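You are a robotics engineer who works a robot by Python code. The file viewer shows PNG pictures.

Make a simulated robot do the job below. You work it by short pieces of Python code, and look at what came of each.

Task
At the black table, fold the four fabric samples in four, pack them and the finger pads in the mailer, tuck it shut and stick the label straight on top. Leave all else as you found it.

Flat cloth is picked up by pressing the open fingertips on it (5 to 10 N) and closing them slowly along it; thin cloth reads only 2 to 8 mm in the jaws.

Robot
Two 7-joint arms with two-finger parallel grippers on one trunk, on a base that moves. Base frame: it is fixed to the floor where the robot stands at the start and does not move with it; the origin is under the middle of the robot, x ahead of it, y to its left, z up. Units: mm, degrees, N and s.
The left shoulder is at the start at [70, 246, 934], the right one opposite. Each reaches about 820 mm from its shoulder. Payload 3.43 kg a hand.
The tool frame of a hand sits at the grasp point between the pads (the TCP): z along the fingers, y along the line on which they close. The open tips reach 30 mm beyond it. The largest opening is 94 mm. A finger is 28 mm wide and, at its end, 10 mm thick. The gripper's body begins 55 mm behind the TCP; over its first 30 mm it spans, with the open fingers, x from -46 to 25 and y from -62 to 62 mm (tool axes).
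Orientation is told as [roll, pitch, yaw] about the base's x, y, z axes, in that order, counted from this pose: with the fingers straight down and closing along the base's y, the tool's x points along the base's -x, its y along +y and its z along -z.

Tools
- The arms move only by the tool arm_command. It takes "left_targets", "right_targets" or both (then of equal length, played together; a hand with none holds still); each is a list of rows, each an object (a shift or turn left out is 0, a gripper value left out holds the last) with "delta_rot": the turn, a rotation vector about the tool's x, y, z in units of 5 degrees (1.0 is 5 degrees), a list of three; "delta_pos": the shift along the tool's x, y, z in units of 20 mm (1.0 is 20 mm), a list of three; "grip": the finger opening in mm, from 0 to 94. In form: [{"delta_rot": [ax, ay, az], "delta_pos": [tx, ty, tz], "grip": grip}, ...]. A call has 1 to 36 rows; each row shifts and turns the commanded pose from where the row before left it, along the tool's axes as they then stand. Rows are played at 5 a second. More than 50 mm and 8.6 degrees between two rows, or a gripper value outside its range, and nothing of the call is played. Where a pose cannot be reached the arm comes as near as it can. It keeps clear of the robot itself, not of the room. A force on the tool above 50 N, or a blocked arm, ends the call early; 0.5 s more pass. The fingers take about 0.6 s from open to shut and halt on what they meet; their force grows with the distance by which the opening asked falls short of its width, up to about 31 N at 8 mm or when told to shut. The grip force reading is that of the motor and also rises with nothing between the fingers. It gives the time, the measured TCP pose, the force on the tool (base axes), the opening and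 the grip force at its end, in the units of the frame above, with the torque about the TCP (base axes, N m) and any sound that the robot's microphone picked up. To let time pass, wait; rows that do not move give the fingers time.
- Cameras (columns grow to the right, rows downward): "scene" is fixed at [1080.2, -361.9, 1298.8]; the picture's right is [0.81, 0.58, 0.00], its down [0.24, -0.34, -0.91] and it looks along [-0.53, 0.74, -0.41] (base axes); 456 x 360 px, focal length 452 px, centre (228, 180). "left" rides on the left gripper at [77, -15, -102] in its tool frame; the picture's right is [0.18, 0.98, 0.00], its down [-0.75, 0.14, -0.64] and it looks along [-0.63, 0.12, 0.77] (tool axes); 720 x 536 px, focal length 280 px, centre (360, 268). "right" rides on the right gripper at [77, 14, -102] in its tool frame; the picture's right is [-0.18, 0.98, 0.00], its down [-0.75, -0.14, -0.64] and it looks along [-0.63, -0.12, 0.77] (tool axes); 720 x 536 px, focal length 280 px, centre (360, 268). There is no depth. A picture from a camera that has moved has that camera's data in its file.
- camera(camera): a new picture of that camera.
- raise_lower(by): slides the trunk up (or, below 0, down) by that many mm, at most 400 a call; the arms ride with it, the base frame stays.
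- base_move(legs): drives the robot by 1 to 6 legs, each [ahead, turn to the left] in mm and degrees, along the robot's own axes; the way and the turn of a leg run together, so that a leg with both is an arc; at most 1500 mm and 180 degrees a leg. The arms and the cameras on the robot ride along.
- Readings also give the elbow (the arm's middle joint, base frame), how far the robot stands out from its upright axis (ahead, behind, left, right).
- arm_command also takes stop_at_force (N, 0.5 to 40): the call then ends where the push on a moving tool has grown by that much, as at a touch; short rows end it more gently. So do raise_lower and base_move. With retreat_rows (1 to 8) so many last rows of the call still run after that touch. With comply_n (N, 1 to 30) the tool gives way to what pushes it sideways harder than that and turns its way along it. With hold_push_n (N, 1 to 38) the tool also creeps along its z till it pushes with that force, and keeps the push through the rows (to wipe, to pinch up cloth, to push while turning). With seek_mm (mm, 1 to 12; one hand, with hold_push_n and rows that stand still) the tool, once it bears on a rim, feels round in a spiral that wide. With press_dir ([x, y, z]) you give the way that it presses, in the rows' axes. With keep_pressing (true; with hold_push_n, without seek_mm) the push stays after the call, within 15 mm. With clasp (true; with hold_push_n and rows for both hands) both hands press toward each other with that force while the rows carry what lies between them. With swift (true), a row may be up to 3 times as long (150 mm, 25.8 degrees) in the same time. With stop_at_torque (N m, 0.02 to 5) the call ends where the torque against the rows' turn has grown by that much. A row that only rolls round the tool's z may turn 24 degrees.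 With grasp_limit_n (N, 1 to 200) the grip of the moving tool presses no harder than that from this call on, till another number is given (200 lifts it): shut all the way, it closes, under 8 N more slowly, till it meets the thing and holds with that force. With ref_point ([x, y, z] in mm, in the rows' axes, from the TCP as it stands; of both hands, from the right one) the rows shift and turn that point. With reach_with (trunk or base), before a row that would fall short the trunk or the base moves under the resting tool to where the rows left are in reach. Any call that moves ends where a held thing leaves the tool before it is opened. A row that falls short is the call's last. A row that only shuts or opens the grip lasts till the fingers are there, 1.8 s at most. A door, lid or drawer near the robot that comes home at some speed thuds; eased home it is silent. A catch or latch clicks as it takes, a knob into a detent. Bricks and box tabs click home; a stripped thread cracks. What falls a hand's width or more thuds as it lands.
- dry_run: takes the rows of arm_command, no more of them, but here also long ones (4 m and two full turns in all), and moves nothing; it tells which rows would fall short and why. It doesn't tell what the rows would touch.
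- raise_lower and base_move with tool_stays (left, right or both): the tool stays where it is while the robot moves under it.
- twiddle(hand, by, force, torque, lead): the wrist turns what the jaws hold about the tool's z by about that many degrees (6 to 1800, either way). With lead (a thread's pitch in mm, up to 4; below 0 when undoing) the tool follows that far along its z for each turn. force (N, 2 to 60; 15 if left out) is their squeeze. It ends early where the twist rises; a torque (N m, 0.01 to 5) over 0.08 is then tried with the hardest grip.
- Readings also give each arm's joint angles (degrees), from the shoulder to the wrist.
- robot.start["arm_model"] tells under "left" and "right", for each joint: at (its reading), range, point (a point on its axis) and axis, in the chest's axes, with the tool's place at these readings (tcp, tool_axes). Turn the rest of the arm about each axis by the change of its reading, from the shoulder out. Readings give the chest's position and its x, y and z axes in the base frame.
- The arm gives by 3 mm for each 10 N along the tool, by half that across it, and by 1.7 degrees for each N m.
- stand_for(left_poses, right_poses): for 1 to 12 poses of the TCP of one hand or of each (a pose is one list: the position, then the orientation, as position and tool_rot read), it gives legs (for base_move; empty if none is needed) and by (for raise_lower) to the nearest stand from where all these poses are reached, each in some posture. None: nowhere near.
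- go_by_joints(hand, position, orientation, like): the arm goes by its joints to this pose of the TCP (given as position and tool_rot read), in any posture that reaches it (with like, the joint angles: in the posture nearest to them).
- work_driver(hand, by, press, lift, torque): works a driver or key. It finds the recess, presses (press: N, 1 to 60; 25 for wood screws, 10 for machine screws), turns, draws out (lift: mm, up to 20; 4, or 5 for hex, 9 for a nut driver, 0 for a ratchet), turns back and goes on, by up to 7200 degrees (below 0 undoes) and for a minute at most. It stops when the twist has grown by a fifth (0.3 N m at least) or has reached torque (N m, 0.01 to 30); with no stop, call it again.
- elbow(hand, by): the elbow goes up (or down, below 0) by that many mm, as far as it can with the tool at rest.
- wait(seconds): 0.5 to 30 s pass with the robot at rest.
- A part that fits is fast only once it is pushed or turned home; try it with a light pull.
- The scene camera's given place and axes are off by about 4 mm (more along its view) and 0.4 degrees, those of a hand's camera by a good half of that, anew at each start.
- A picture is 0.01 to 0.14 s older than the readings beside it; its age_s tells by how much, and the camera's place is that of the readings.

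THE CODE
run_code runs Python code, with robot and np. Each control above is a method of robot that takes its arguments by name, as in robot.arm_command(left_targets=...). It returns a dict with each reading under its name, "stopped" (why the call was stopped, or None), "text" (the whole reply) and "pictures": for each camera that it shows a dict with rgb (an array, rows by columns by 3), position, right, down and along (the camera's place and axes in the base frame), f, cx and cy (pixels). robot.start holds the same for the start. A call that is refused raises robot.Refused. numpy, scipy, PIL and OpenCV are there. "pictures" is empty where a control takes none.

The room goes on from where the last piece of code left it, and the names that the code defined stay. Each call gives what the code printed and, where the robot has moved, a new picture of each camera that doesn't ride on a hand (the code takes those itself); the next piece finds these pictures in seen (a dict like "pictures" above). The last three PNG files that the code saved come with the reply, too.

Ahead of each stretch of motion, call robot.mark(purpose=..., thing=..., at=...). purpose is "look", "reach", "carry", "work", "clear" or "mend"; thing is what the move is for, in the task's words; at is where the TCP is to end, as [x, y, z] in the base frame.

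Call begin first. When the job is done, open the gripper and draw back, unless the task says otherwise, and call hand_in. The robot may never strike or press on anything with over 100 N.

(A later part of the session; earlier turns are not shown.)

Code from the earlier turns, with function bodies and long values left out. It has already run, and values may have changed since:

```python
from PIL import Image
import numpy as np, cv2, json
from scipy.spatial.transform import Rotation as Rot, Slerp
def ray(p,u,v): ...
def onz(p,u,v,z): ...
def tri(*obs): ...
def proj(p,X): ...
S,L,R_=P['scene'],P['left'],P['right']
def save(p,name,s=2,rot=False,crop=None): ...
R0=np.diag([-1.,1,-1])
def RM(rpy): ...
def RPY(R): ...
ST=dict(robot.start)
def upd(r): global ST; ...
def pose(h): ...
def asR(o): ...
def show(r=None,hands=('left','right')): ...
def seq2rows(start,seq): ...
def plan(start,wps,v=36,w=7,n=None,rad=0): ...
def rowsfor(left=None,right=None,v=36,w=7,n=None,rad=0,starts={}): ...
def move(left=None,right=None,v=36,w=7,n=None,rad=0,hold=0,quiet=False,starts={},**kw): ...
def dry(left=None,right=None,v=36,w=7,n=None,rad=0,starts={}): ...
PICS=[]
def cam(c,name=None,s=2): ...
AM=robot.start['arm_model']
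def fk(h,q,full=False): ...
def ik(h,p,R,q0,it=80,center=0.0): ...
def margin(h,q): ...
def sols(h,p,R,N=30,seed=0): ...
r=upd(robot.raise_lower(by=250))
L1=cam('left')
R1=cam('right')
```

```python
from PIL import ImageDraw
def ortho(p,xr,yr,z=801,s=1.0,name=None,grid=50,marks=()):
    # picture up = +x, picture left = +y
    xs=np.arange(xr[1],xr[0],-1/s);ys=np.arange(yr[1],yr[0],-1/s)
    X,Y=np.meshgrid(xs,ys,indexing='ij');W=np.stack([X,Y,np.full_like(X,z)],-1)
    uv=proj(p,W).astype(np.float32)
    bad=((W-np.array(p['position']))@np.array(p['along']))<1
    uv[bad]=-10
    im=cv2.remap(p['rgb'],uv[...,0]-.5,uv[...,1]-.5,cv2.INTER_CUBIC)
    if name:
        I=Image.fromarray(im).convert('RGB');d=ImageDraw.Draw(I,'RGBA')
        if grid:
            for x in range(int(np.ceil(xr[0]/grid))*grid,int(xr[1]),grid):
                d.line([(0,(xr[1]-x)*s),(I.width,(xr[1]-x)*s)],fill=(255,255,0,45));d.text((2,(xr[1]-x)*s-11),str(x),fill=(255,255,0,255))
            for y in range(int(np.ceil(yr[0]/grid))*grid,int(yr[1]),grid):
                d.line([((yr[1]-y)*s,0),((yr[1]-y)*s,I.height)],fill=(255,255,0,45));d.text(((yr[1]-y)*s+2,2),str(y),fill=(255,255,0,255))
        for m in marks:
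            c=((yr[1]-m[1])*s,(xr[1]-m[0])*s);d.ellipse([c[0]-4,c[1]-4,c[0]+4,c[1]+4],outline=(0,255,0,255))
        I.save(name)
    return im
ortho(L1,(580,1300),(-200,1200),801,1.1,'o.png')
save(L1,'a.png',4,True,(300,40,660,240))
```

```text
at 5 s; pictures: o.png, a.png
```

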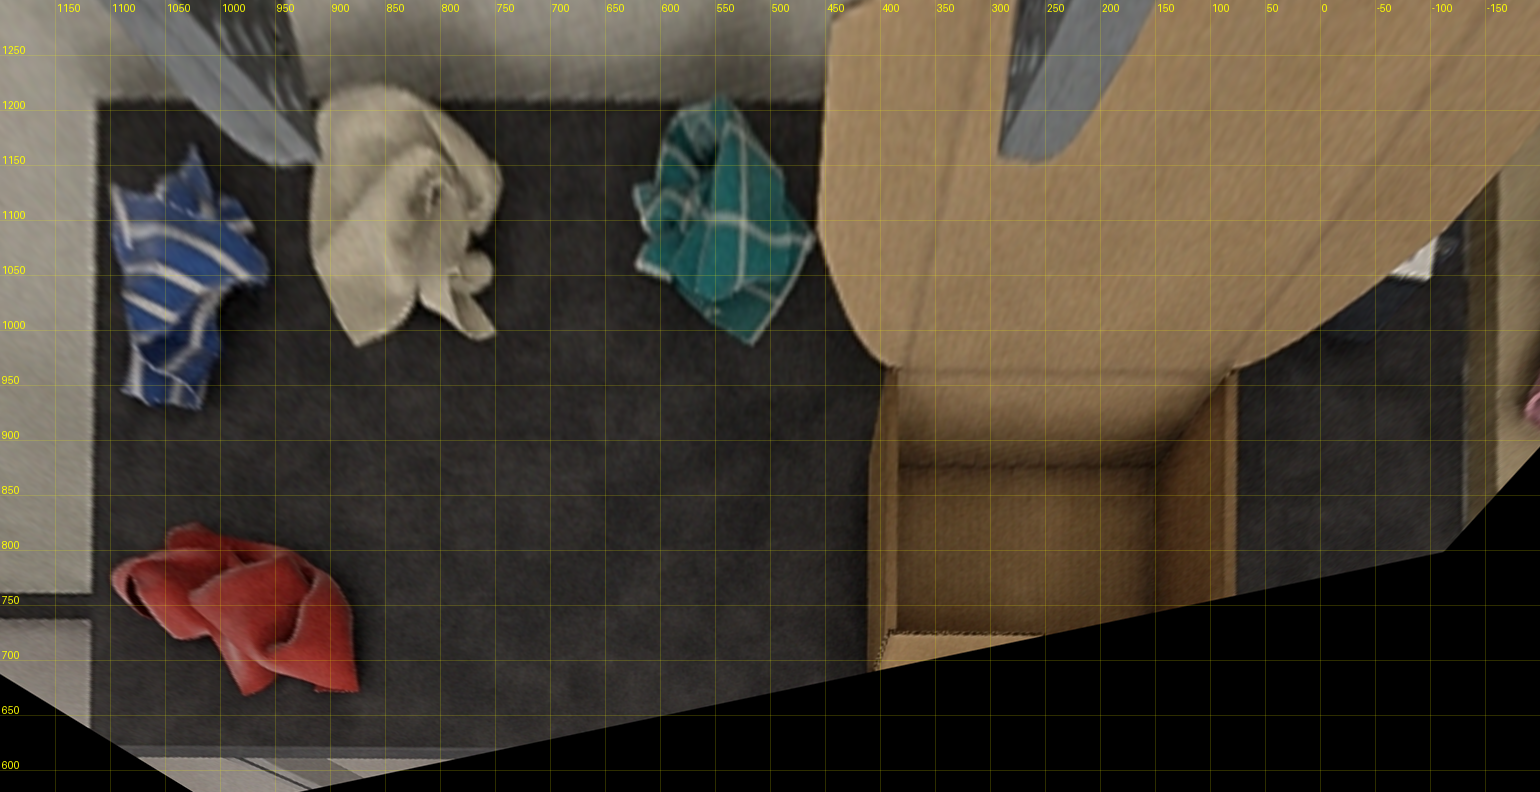

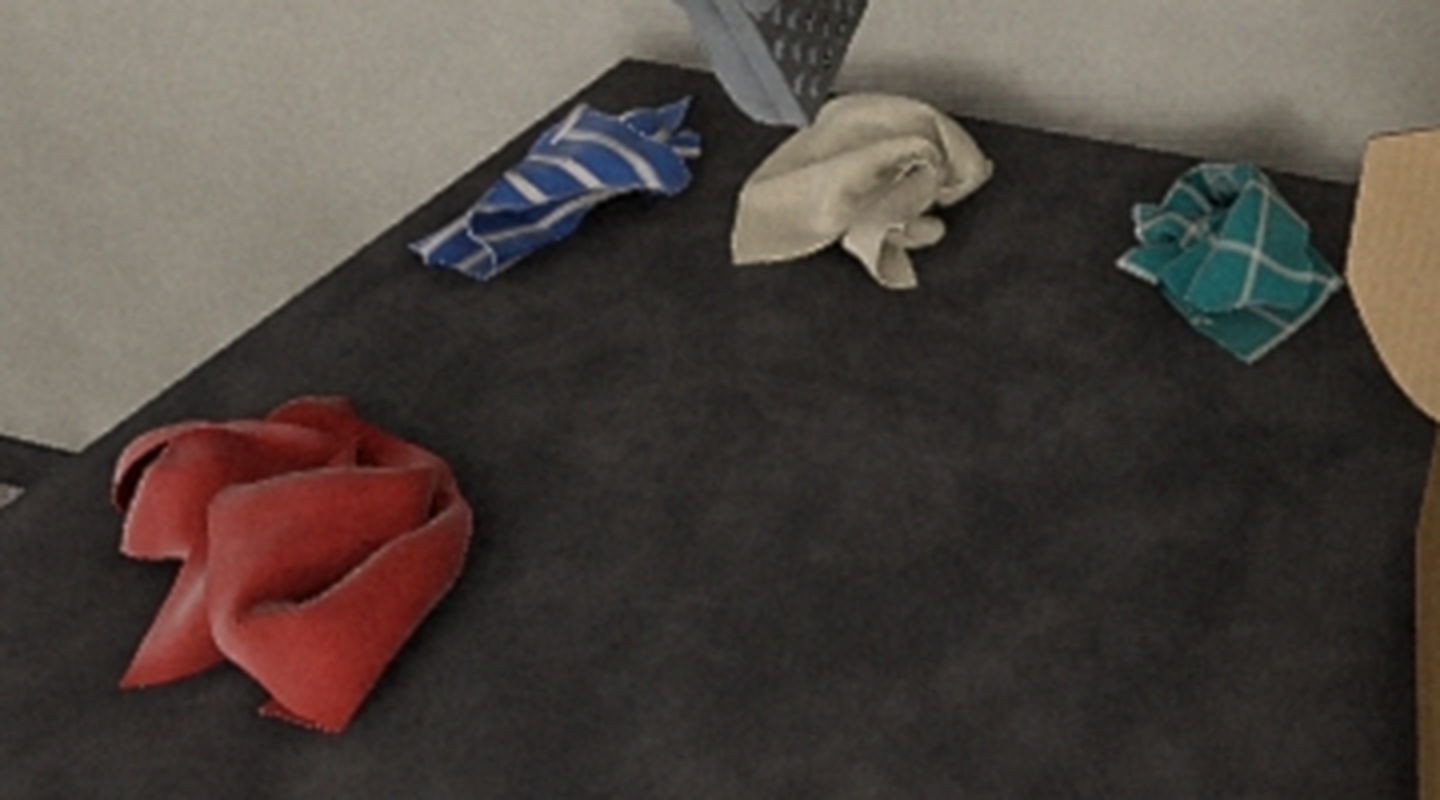

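```python
S1=cam('scene','s.png',3)
print('green foot',onz(S1,124,262,0),onz(S1,53,226,0),'chair',onz(S1,226,184,0),onz(S1,256,200,0),'socket',onz(S1,147,231,0))
for z in(760,800,850): print(z,onz(S1,121,104,z),onz(S1,0,137,z))
print('legs',tri((R1,(1440-740)/2,(1072-852)/2),(R_,697/2,245/2)),onz(R1,(1440-172)/2,(1072-965)/2,0),onz(R1,(1440-810)/2,(1072-903)/2,0))
print('wall',onz(L1,(1440-60)/2,(1072-822)/2,0),onz(L1,(1440-0)/2,(1072-805)/2,0))
print('base corner',onz(S,120/3,985/3,250),onz(S,240/3,1057/3,250))
print(ST['stands out'])
print('wood corner',tri((R1,(1440-873)/2,(1072-840)/2),(R_,478/2,318/2)))
```

```text
green foot [-435.7  862.6    0. ] [-1030.4   871.5     0. ] chair [-564.3 1904.9    0. ] [-268.3 1820.5    0. ] socket [-556.8 1143.7    0. ]
760 [-505.9 1004.4  760. ] [-512.7  427.3  760. ]
800 [-388.1  903.   800. ] [-394.5  368.7  800. ]
850 [-240.9  776.2  850. ] [-246.6  295.5  850. ]
legs (array([ 699.9,  -98.8, -193.6]), [0.0, 0.0]) [ 680.1 1058.7    0. ] [ 544.8 -210.4    0. ]
wall [1228.8 2238.6    0. ] [1234.9 2434.3    0. ]
base corner [-84.4 208.9 250. ] [106.6 219.2 250. ]
[550.0, 270.0, 580.0, 330.0]
wood corner (array([ 505.3, -165. ,  786.9]), [2.5, 2.5])
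at 5 s; pictures: s.png
```

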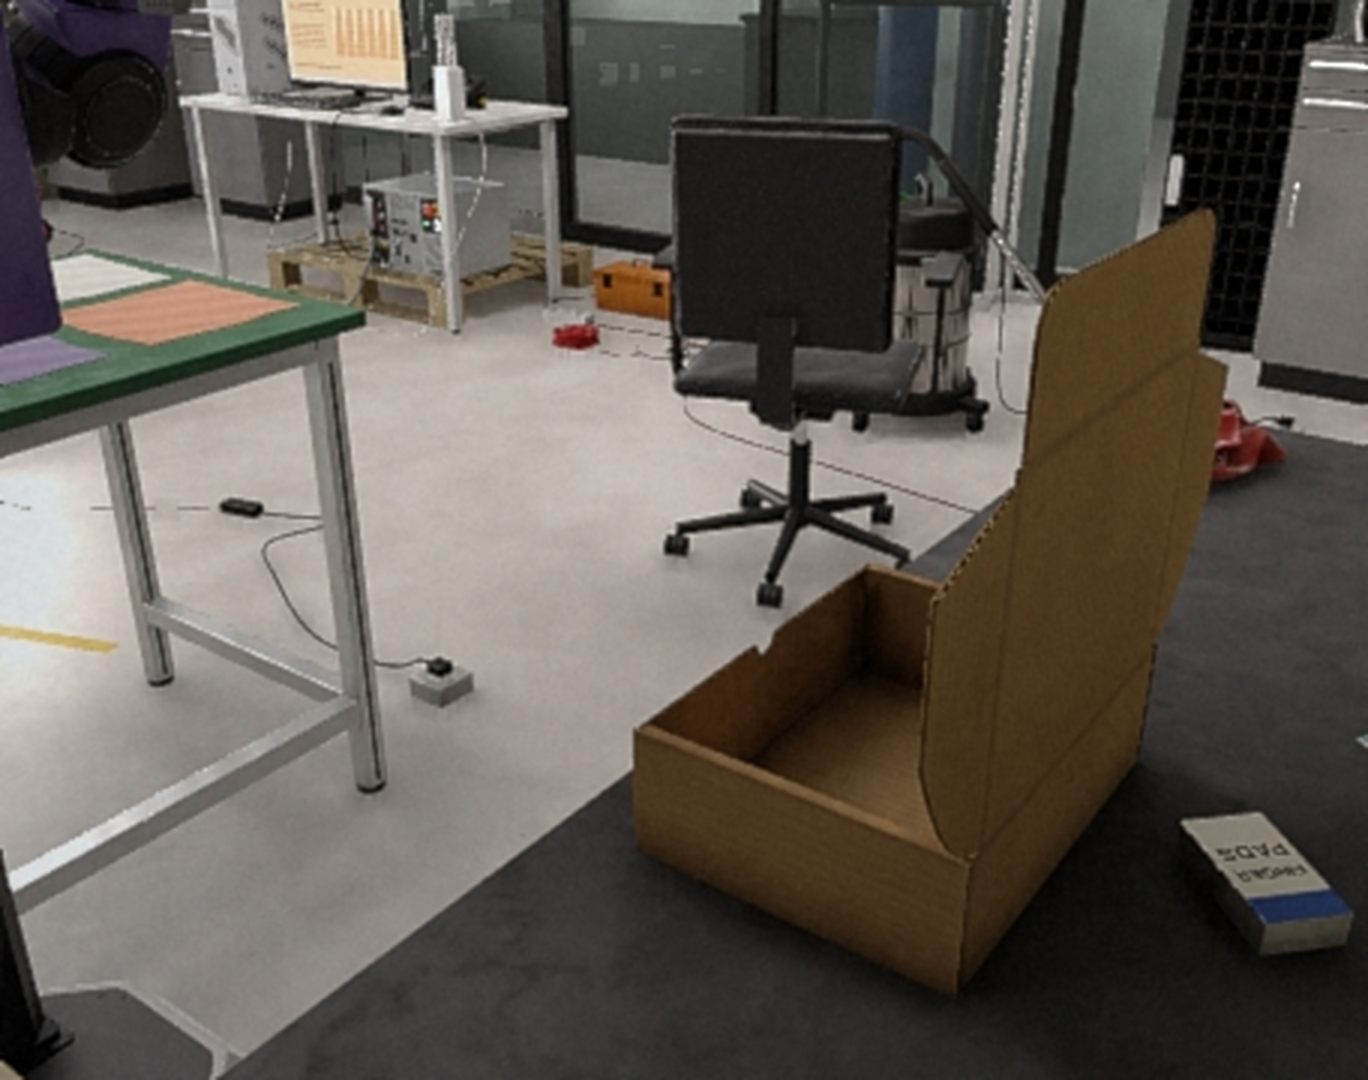

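```python
q0=np.array([110,35,40,100,-55,-65,30.])
for dz in(-350,-280,-100,0):
  print('dz',dz)
  for yaw in(0,-90):
    print(' yaw',yaw)
    for x in(200,250,300,400,500,600,650,700):
        s=''
        for y in(-100,0,100,200,300,400):
            q,e=ik('left',np.array([x,y,dz]),RM([0,0,yaw]),q0,100,0.3)
            s+=f'{margin("left",q):5.0f}' if e<3e-3 else '    -'
        print('  ',x,s)
print(robot.stand_for(left_poses=[[1000,1000,830,0,0,0],[650,820,830,0,0,-90],[950,820,830,0,0,-90]],right_poses=[[1000,520,830,0,0,0],[650,540,830,0,0,90],[780,290,900,0,0,0]])['text'])
```

```text
dz -350
 yaw 0
   200    15   14    0    -    -    1
   250    17   19    6    -    -    7
   300    18   26   13    6    7   14
   400    19   30   31   25   25   32
   500    15   29   40   48   48   54
   600     -   18   33   44   54   56
   650     -    -   22   36   40   24
   700     -    -    -    -    -    -
 yaw -90
   200    18   14    0    -    -    1
   250    20   19    6    -    -    7
   300    21   26   13    6    7   14
   400    21   35   31   25   25   32
   500    15   32   46   48   48   54
   600     -   19   35   48   58   56
   650     -    -   23   38   40   24
   700     -    -    -    -    -    -
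dz -280
 yaw 0
   200    10    8    -    -    -    -
   250    14   14    -    -    -    0
   300    17   20    7    -    0    8
   400    20   33   26   20   20   26
   500    16   31   43   42   43   49
   600     -   21   35   47   57   62
   650     -    -   27   39   48   38
   700     -    -    -    -    -    -
 yaw -90
   200    16    8    -    -    -    -
   250    20   14    -    -    -    0
   300    22   20    7    -    0    8
   400    22   37   26   20   20   26
   500    17   34   48   42   43   49
   600     -   23   38   51   61   63
   650     -    -   28   42   49   38
   700     -    -    -    -    -    -
dz -100
 yaw 0
   200    21    8    -    -    -    -
   250    23   14    -    -    -    -
   300    24   20    7    -    -    1
   400    23   37   26   19   20   26
   500    17   34   42   40   39   39
   600     -   21   36   45   43   43
   650     -    -   26   38   47   38
   700     -    -    -    -    -    -
 yaw -90
   200    22    8    -    -    -    -
   250    24   14    -    -    -    0
   300    25   20    7    -    0    8
   400    24   37   26   19   20   26
   500    18   36   46   42   42   42
   600     -   22   38   49   47   47
   650     -    -   28   41   49   38
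   700     -    -    -    -    -    -
dz 0
 yaw 0
   200    25   18    4    -    -    -
   250    26   23   10    3    -    -
   300    26   29   17   10    -    -
   400    22   33   32   28   28   14
   500    13   32   35   33   31   28
   600     -   14   32   38   36   36
   650     -    -    9   31   33    -
   700     -    -    -    -    -    -
 yaw -90
   200    25   18    4    -    -    5
   250    26   23   10    3    1    5
   300    27   29   17   10   10    -
   400    23   38   34   28   28   14
   500    14   33   38   35   32   30
   600     -   15   33   40   38   38
   650     -    -    9   33   33    -
   700     -    -    -    -    -    -
legs: [[0.0, 61.4], [939.7, 0.0], [0.0, -76.4]]
by: 0.0
at 5 s; pictures: scene
```

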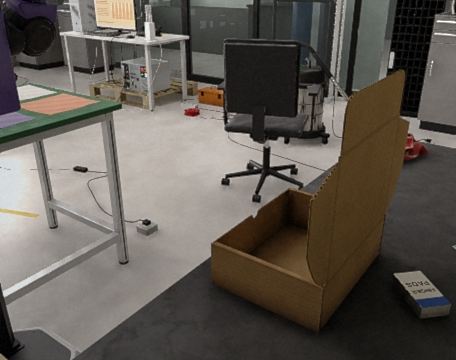

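```python
robot.mark(purpose='reach',thing='fabric samples',at=[855,1210,1290])
r=upd(robot.base_move(legs=[[0,63.8],[767,0],[0,-64.1]]));show(r);print(r['stands out'])
L2=cam('left');R2=cam('right')
save(L2,'l.png',2,True);save(R2,'r.png',2,True)
```

```text
t 15.2 stopped: None base [349.3, 676.0, -0.1] chest [349.3, 680.0, 1184.0]
  left [871.9, 1197.5, 1290.4] [0.0, -29.9, -0.2] F [0.9, -0.3, 0.3] T [-0.02, 0.16, 0.07] w 93.8 gf 0.0 J [158.6, 1.6, -48.7, 77.7, 61.1, -79.7, -30.5] el [545.0, 955.0, 1446.0]
  right [837.7, 666.9, 1289.5] [0.0, -0.2, -0.4] F [-0.4, 0.2, 0.0] T [-0.03, -0.06, 0.0] w 93.8 gf 0.1 J [137.5, 7.0, 69.8, 63.0, 92.3, 126.6, -172.5] el [622.0, 424.0, 1391.0]
[550.0, 270.0, 580.0, 330.0]
at 15 s; pictures: scene, l.png, r.png
```

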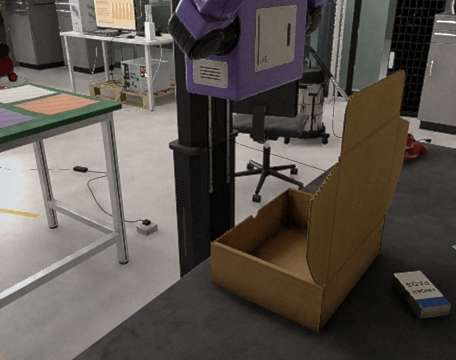

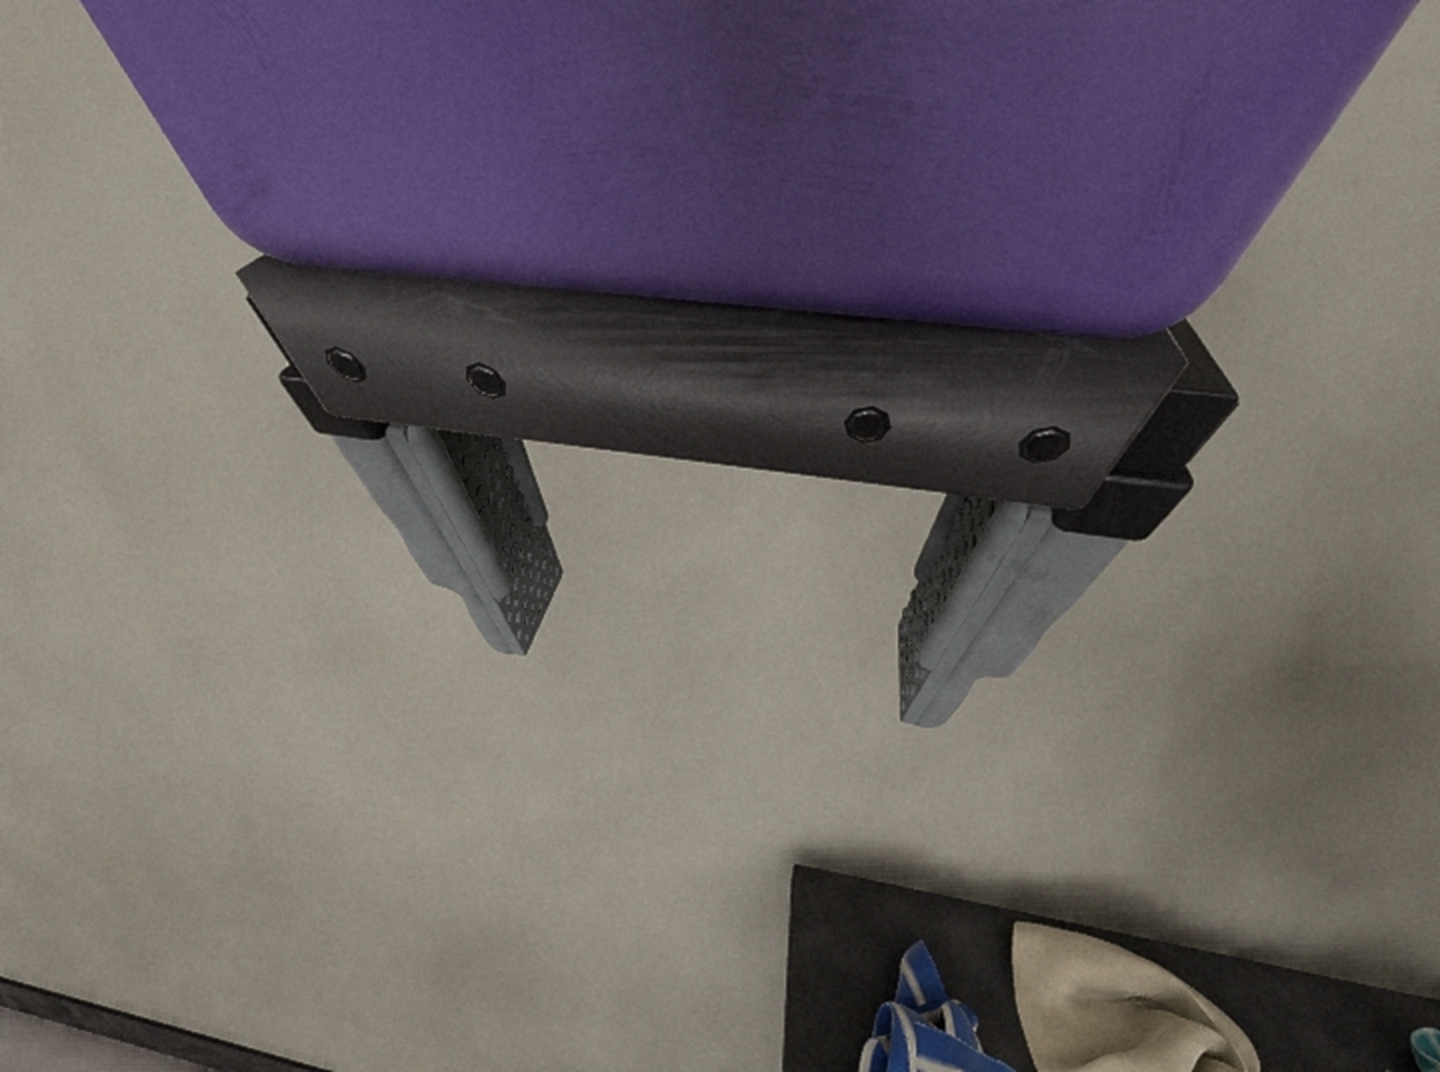

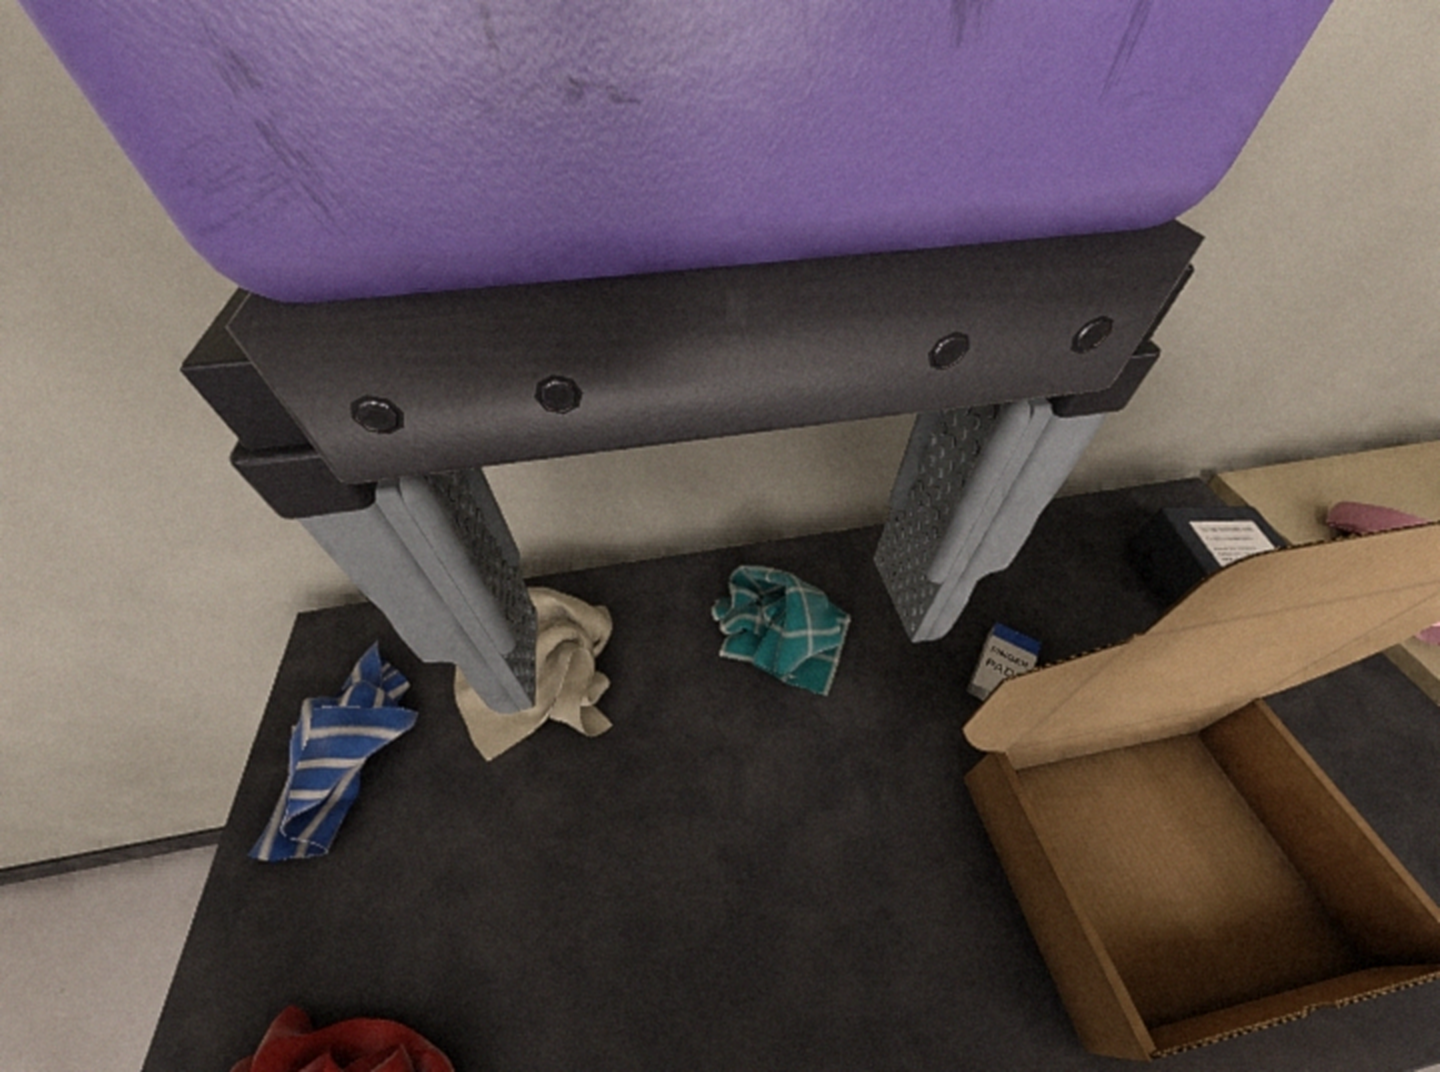

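```python
def chest(): return np.array(ST['chest position']),np.array(ST['chest axes']).T
def tochest(p,R):
    c,A=chest();return A.T@(np.array(p,float)-c),A.T@asR(R)
def post(h,p,R,q0=None):
    a,b=tochest(p,R);q,e=ik(h,a,b,q0 if q0 is not None else [110,35,40,100,-55,-65,30.],120,0.3)
    c,A=chest();return q,round(e,4),round(margin(h,q)),A@fk(h,q,True)[2][3]+c
print(post('right',[740,640,1020],[0,0,70]))
dry(left=[([725,965,1000],[0,0,0],40)])
robot.mark(purpose='reach',thing='red fabric sample',at=[725,965,1000])
move(left=[([725,965,1000],[0,0,0],40)],v=42)
L3=cam('left');save(L3,'l.png',2,True)
ortho(L3,(600,900),(820,1160),815,3.5,'o.png')
```

```text
(array([120.2,  25.8,  66. , 115.8, -44.6, -83.6,  34.3]), 0.0, 28, array([ 658.5,  330.2, 1311.3]))
every row is in reach
t 17.8 stopped: None base [349.3, 676.0, -0.1] chest [349.4, 679.4, 1184.2]
  left [724.5, 964.5, 999.7] [0.4, 0.0, 0.2] F [0.4, 0.2, 0.1] T [-0.02, 0.06, 0.02] w 40.5 gf 0.1 J [162.9, -13.1, -11.7, 133.0, 37.8, -41.1, -19.3] el [531.0, 865.0, 1447.0]
  >> left joints allow a turn about the tool's z of: [250.0, -20.0]
at 18 s; pictures: scene, l.png, o.png
```

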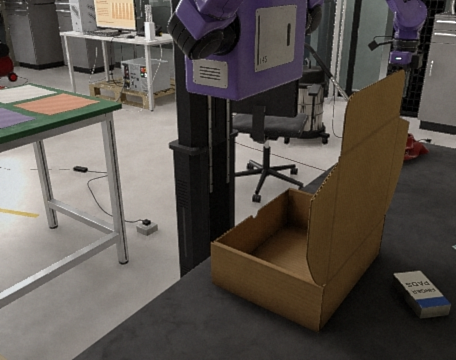

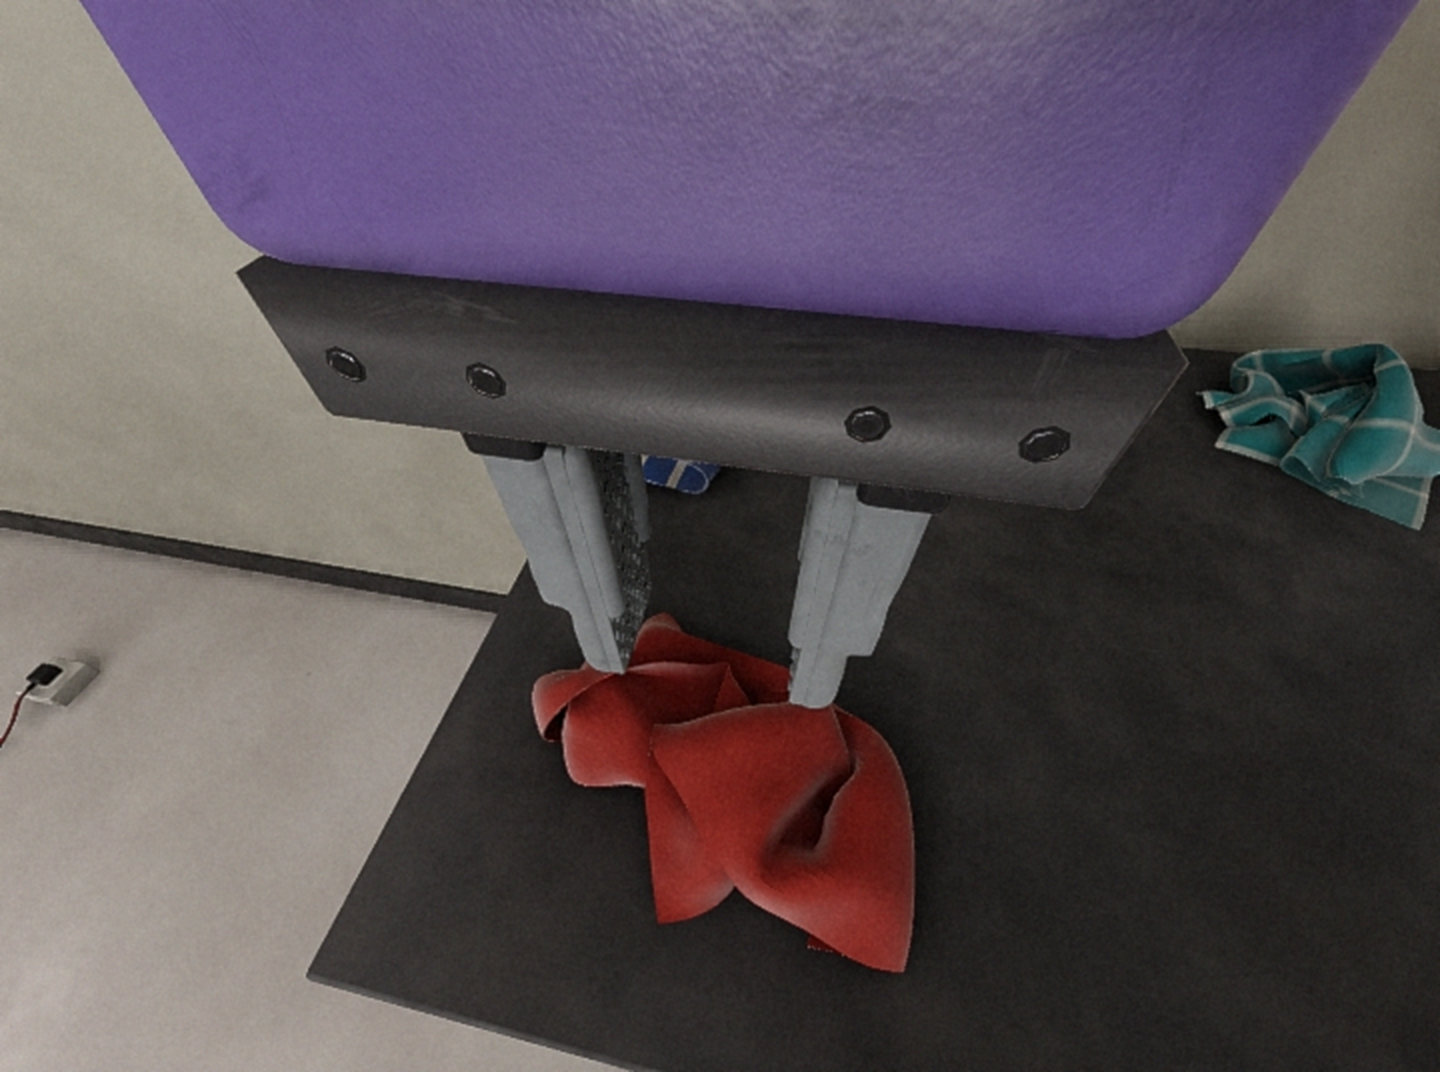

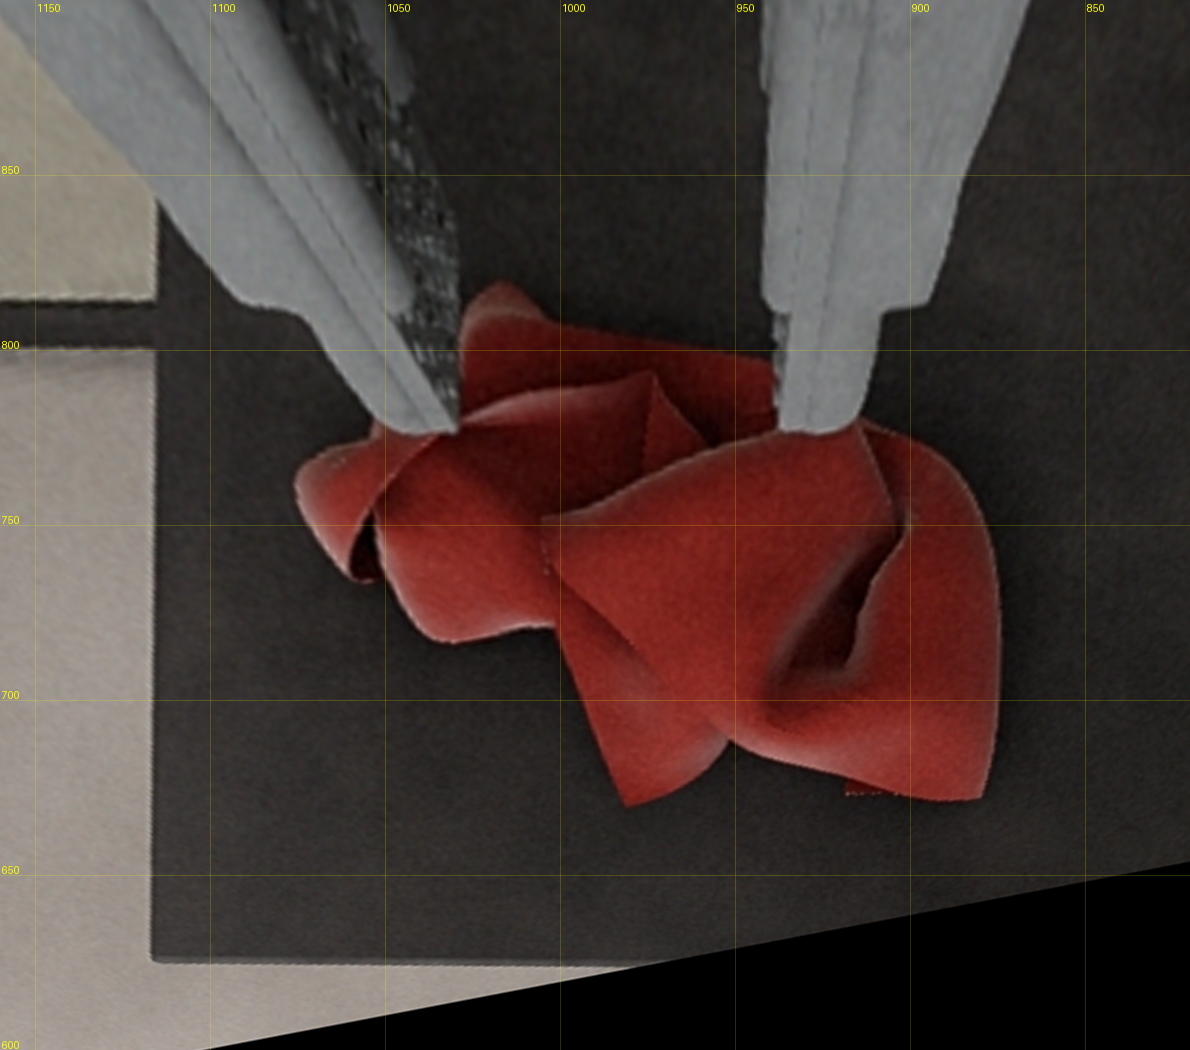

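```python
q=post('right',[740,730,1000],[0,0,70]);print(q)
robot.mark(purpose='reach',thing='red fabric sample',at=[740,730,1000])
r=upd(robot.go_by_joints(hand='right',position=[740,730,1000],orientation=[0,0,70],like=[float(x) for x in q[0]]));show(r)
R3=cam('right');save(R3,'r.png',2,True)
def zoom(p,X,half=110,s=5,name='z.png',gamma=0.75,marks=()):
    u,v=proj(p,X);u=int(round(u));v=int(round(v))
    box=(u-half,v-int(half*.75),u+half,v+int(half*.75))
    a=(255*(p['rgb']/255.)**gamma).astype(np.uint8)
    im=Image.fromarray(a).crop(box);im=im.resize((im.width*s,im.height*s),Image.LANCZOS).rotate(180)
    d=ImageDraw.Draw(im,'RGBA')
    for uu in range((box[0]//20+1)*20,box[2],20):
        x=(box[2]-uu)*s;d.line([(x,0),(x,10)],fill='yellow');d.text((x+2,10),str(uu),fill='yellow')
    for vv in range((box[1]//20+1)*20,box[3],20):
        y=(box[3]-vv)*s;d.line([(0,y),(10,y)],fill='yellow');d.text((12,y-5),str(vv),fill='yellow')
    for m in marks:
        a_,b_=proj(p,m);x=(box[2]-a_)*s;y=(box[3]-b_)*s;d.ellipse([x-5,y-5,x+5,y+5],outline=(0,255,0,255))
    im.save(name);p['zb']=(box,s)
def zp(p,x,y):
    box,s=p['zb'];return (p,box[2]-x/s,box[3]-y/s)
zoom(R3,[740,970,820],120,5,'z1.png');zoom(L3,[735,970,820],130,5,'z2.png')
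```

```text
(array([113.9,   8.8,  69.9, 102.5, -45.1, -83.3,  39.5]), 0.0, 32, array([ 687.5,  414.5, 1292.8]))
t 22.8 stopped: None base [349.3, 676.0, -0.1] chest [349.5, 679.3, 1184.3]
  left [724.9, 964.5, 1000.2] [0.3, 0.0, 0.2] F [0.4, 0.0, 0.2] T [0.0, 0.06, 0.01] w 40.5 gf 0.0 J [162.9, -13.0, -11.8, 132.9, 37.8, -41.2, -19.4] el [531.0, 865.0, 1447.0]
  right [740.1, 730.0, 999.9] [0.2, 0.0, 69.9] F [-0.4, 0.2, 0.1] T [-0.04, -0.05, 0.01] w 93.8 gf 0.1 J [117.8, 7.3, 66.5, 102.4, -42.5, -79.1, 36.4] el [681.0, 422.0, 1309.0]
at 23 s; pictures: scene, r.png, z1.png, z2.png
```

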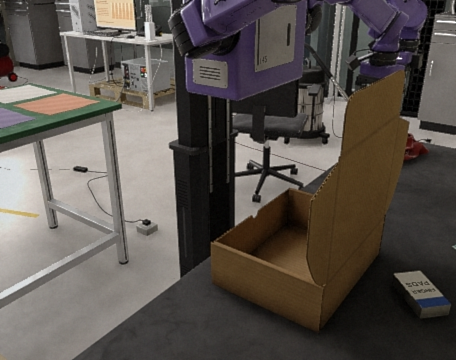

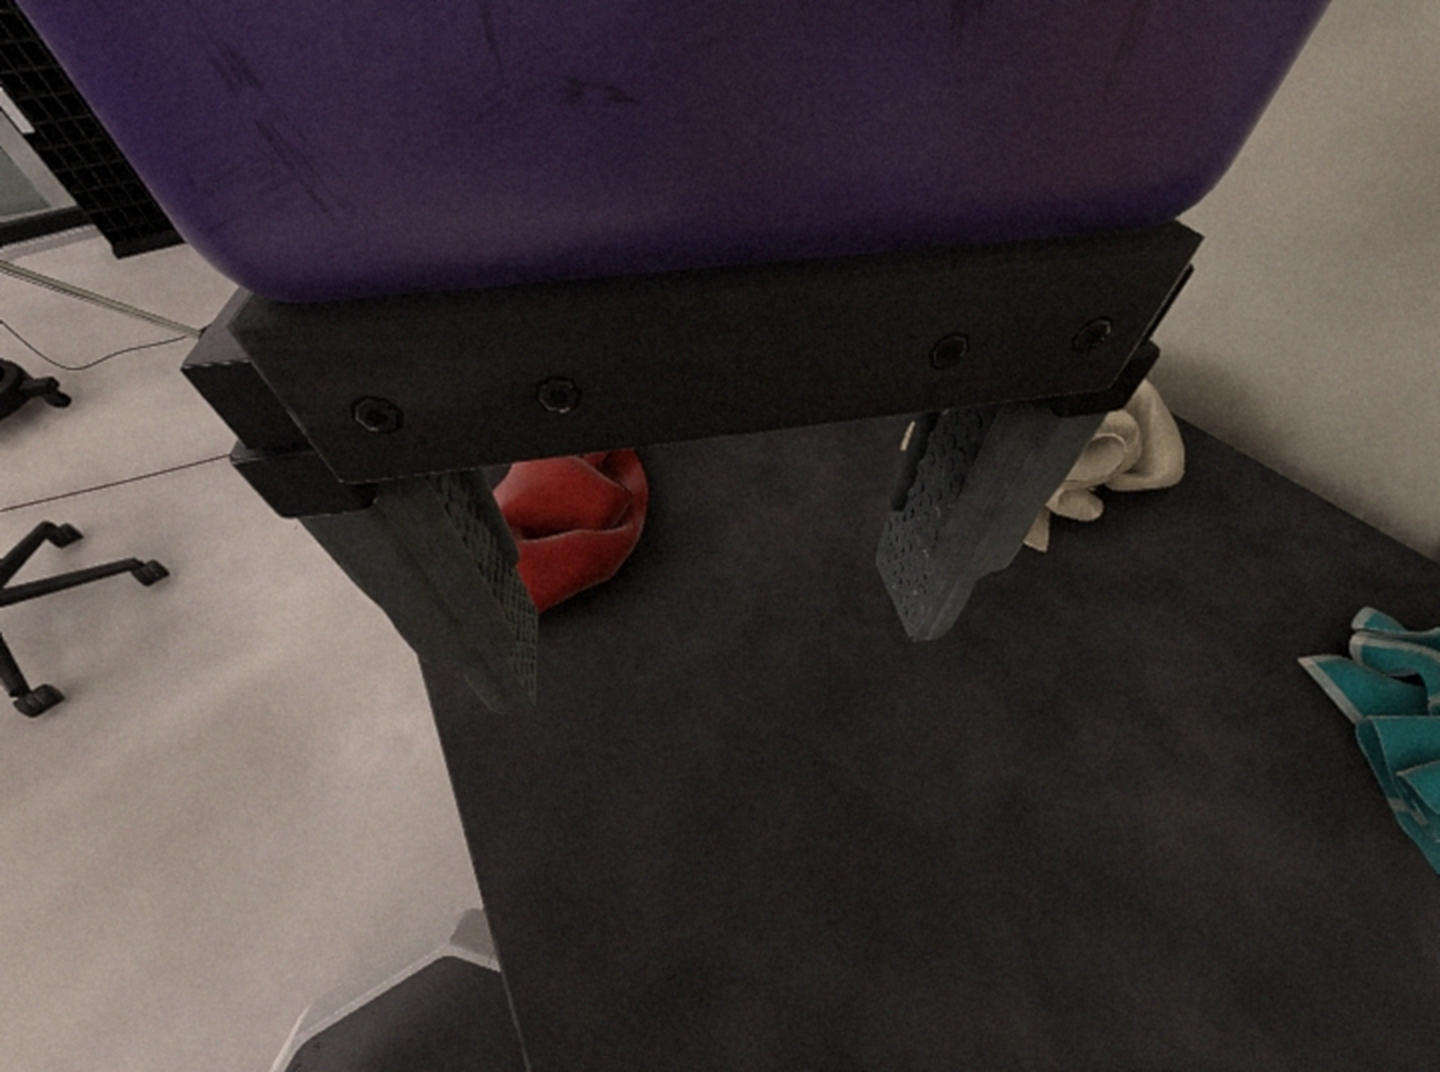

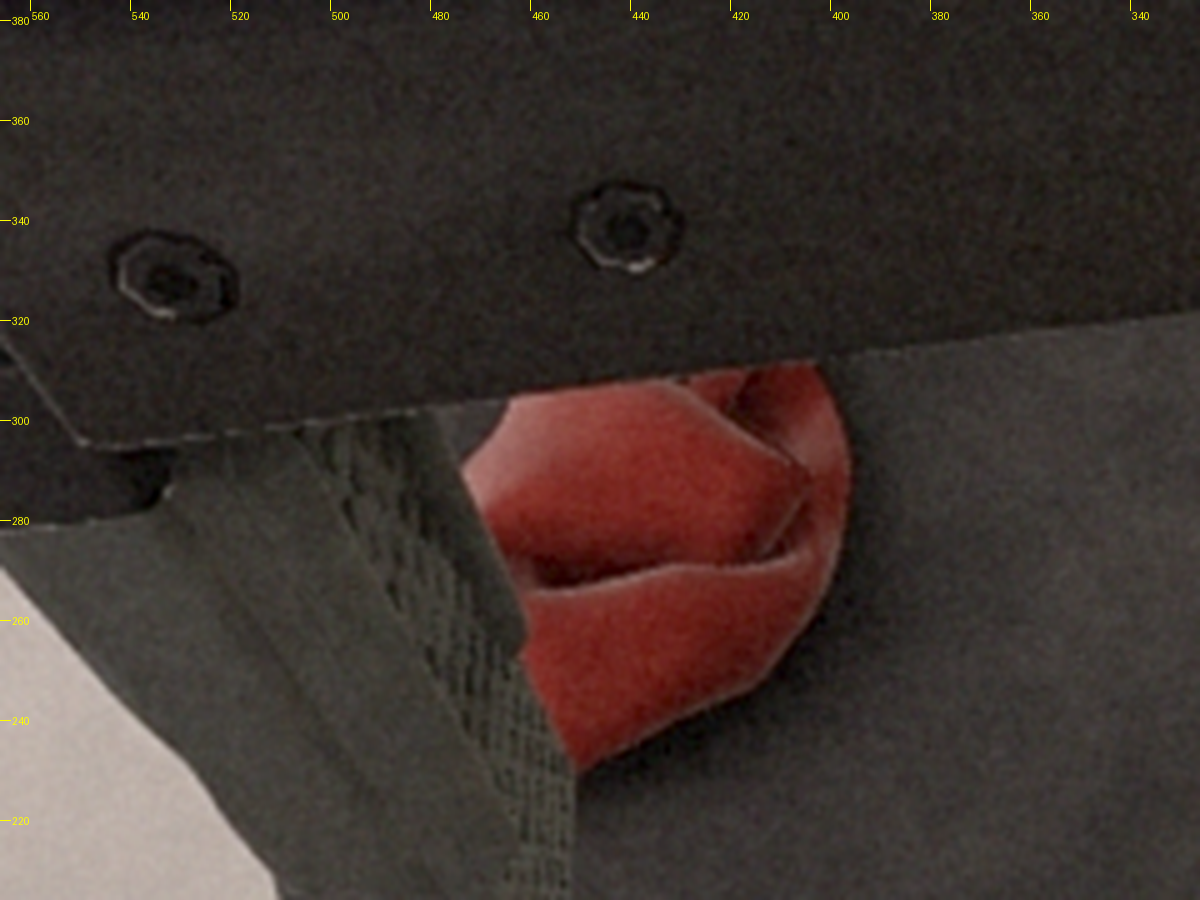

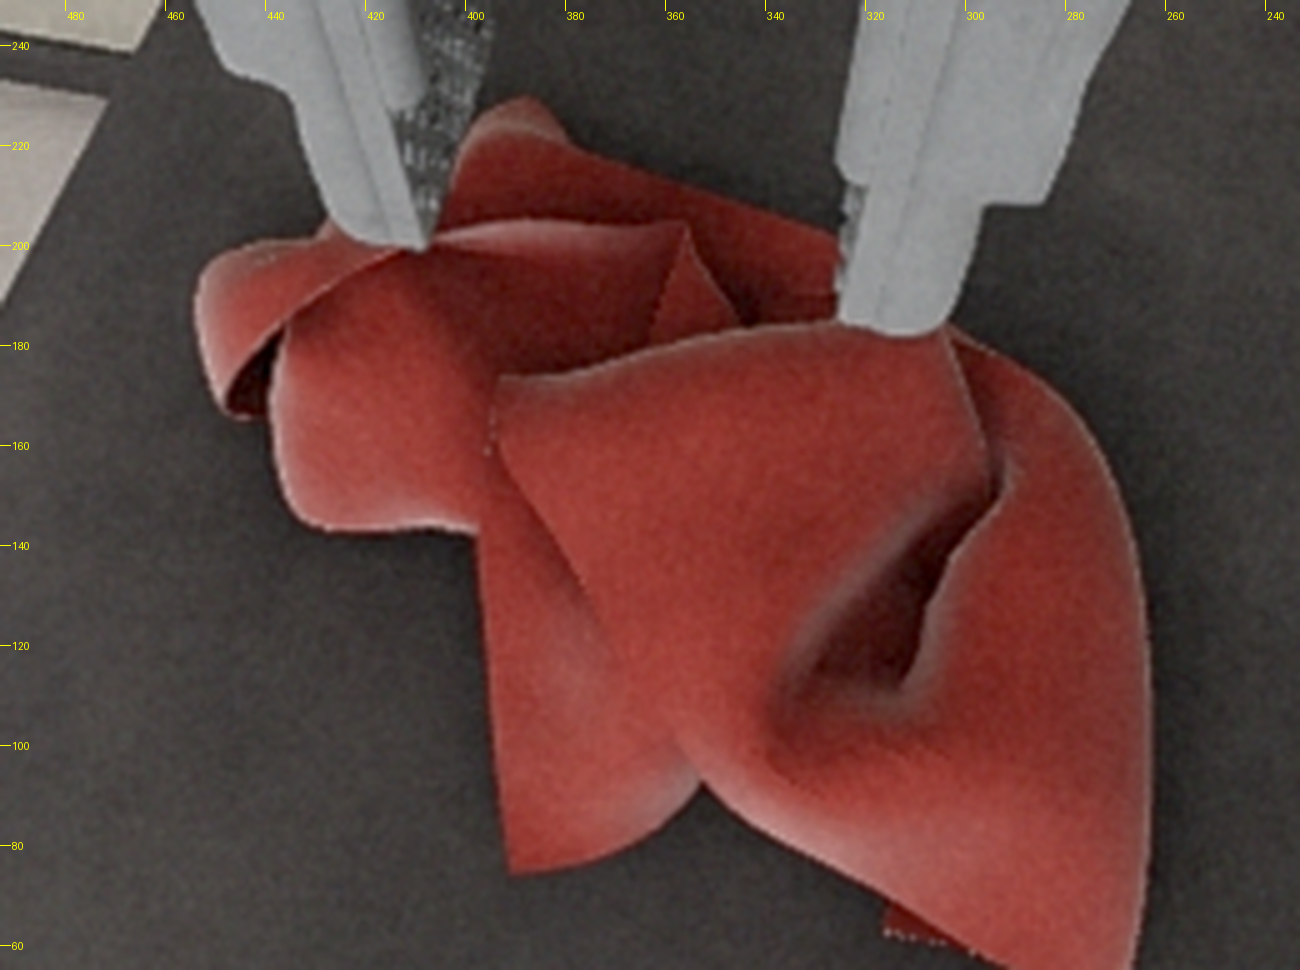

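```python
A=tri(zp(L3,510,874),(L1,660-122/4,240-686/4),(L,560+610/6,300+243/6));print('A',A)
print('arch',tri(zp(L3,703,782),(L1,660-218/4,240-655/4)))
print('C',tri(zp(L3,885,934),(L1,660-260/4,240-712/4),(L,560+408/6,300+225/6)))
print('B',tri((L3,(1440-904)/2,(1072-971)/2),(L1,660-343/4,240-731/4),(L,560+295/6,300+215/6)))
print('top',tri(zp(L3,498,377),(L1,660-213/4,240-492/4)))
print('table corner',tri((L3,(1440-308)/2,(1072-975)/2),(L1,(1440+8)/2,(1072-940)/2)), onz(L3,(1440-308)/2,(1072-975)/2,800))
print('far corner',tri((L2,(1440-794)/2,(1072-865)/2),(R2,(1440-298)/2,(1072-613)/2),(L1,(1440-433)/2,(1072-622)/2)))
zoom(L3,[700,950,820],90,7,'z2.png',0.9);zoom(L1,[720,960,820],55,11,'z1.png',0.9)
```

```text
A (array([670.7, 983. , 797. ]), [0.5, 1.2, 0.8])
arch (array([689.7, 952.2, 800.6]), [1.1, 1.1])
C (array([673.9, 916.5, 797.7]), [0.6, 0.7, 0.8])
B (array([673.4, 875.8, 800. ]), [0.6, 1.3, 1.3])
top (array([ 743.1, 1004.3,  828.9]), [3.8, 3.8])
table corner (array([ 628.6, 1118.6,  804.4]), [4.4, 4.4]) [ 625.2 1124.9  800. ]
far corner (array([1227.3, 1124.1,  791.9]), [3.1, 7.0, 4.5])
at 23 s; pictures: z2.png, z1.png
```

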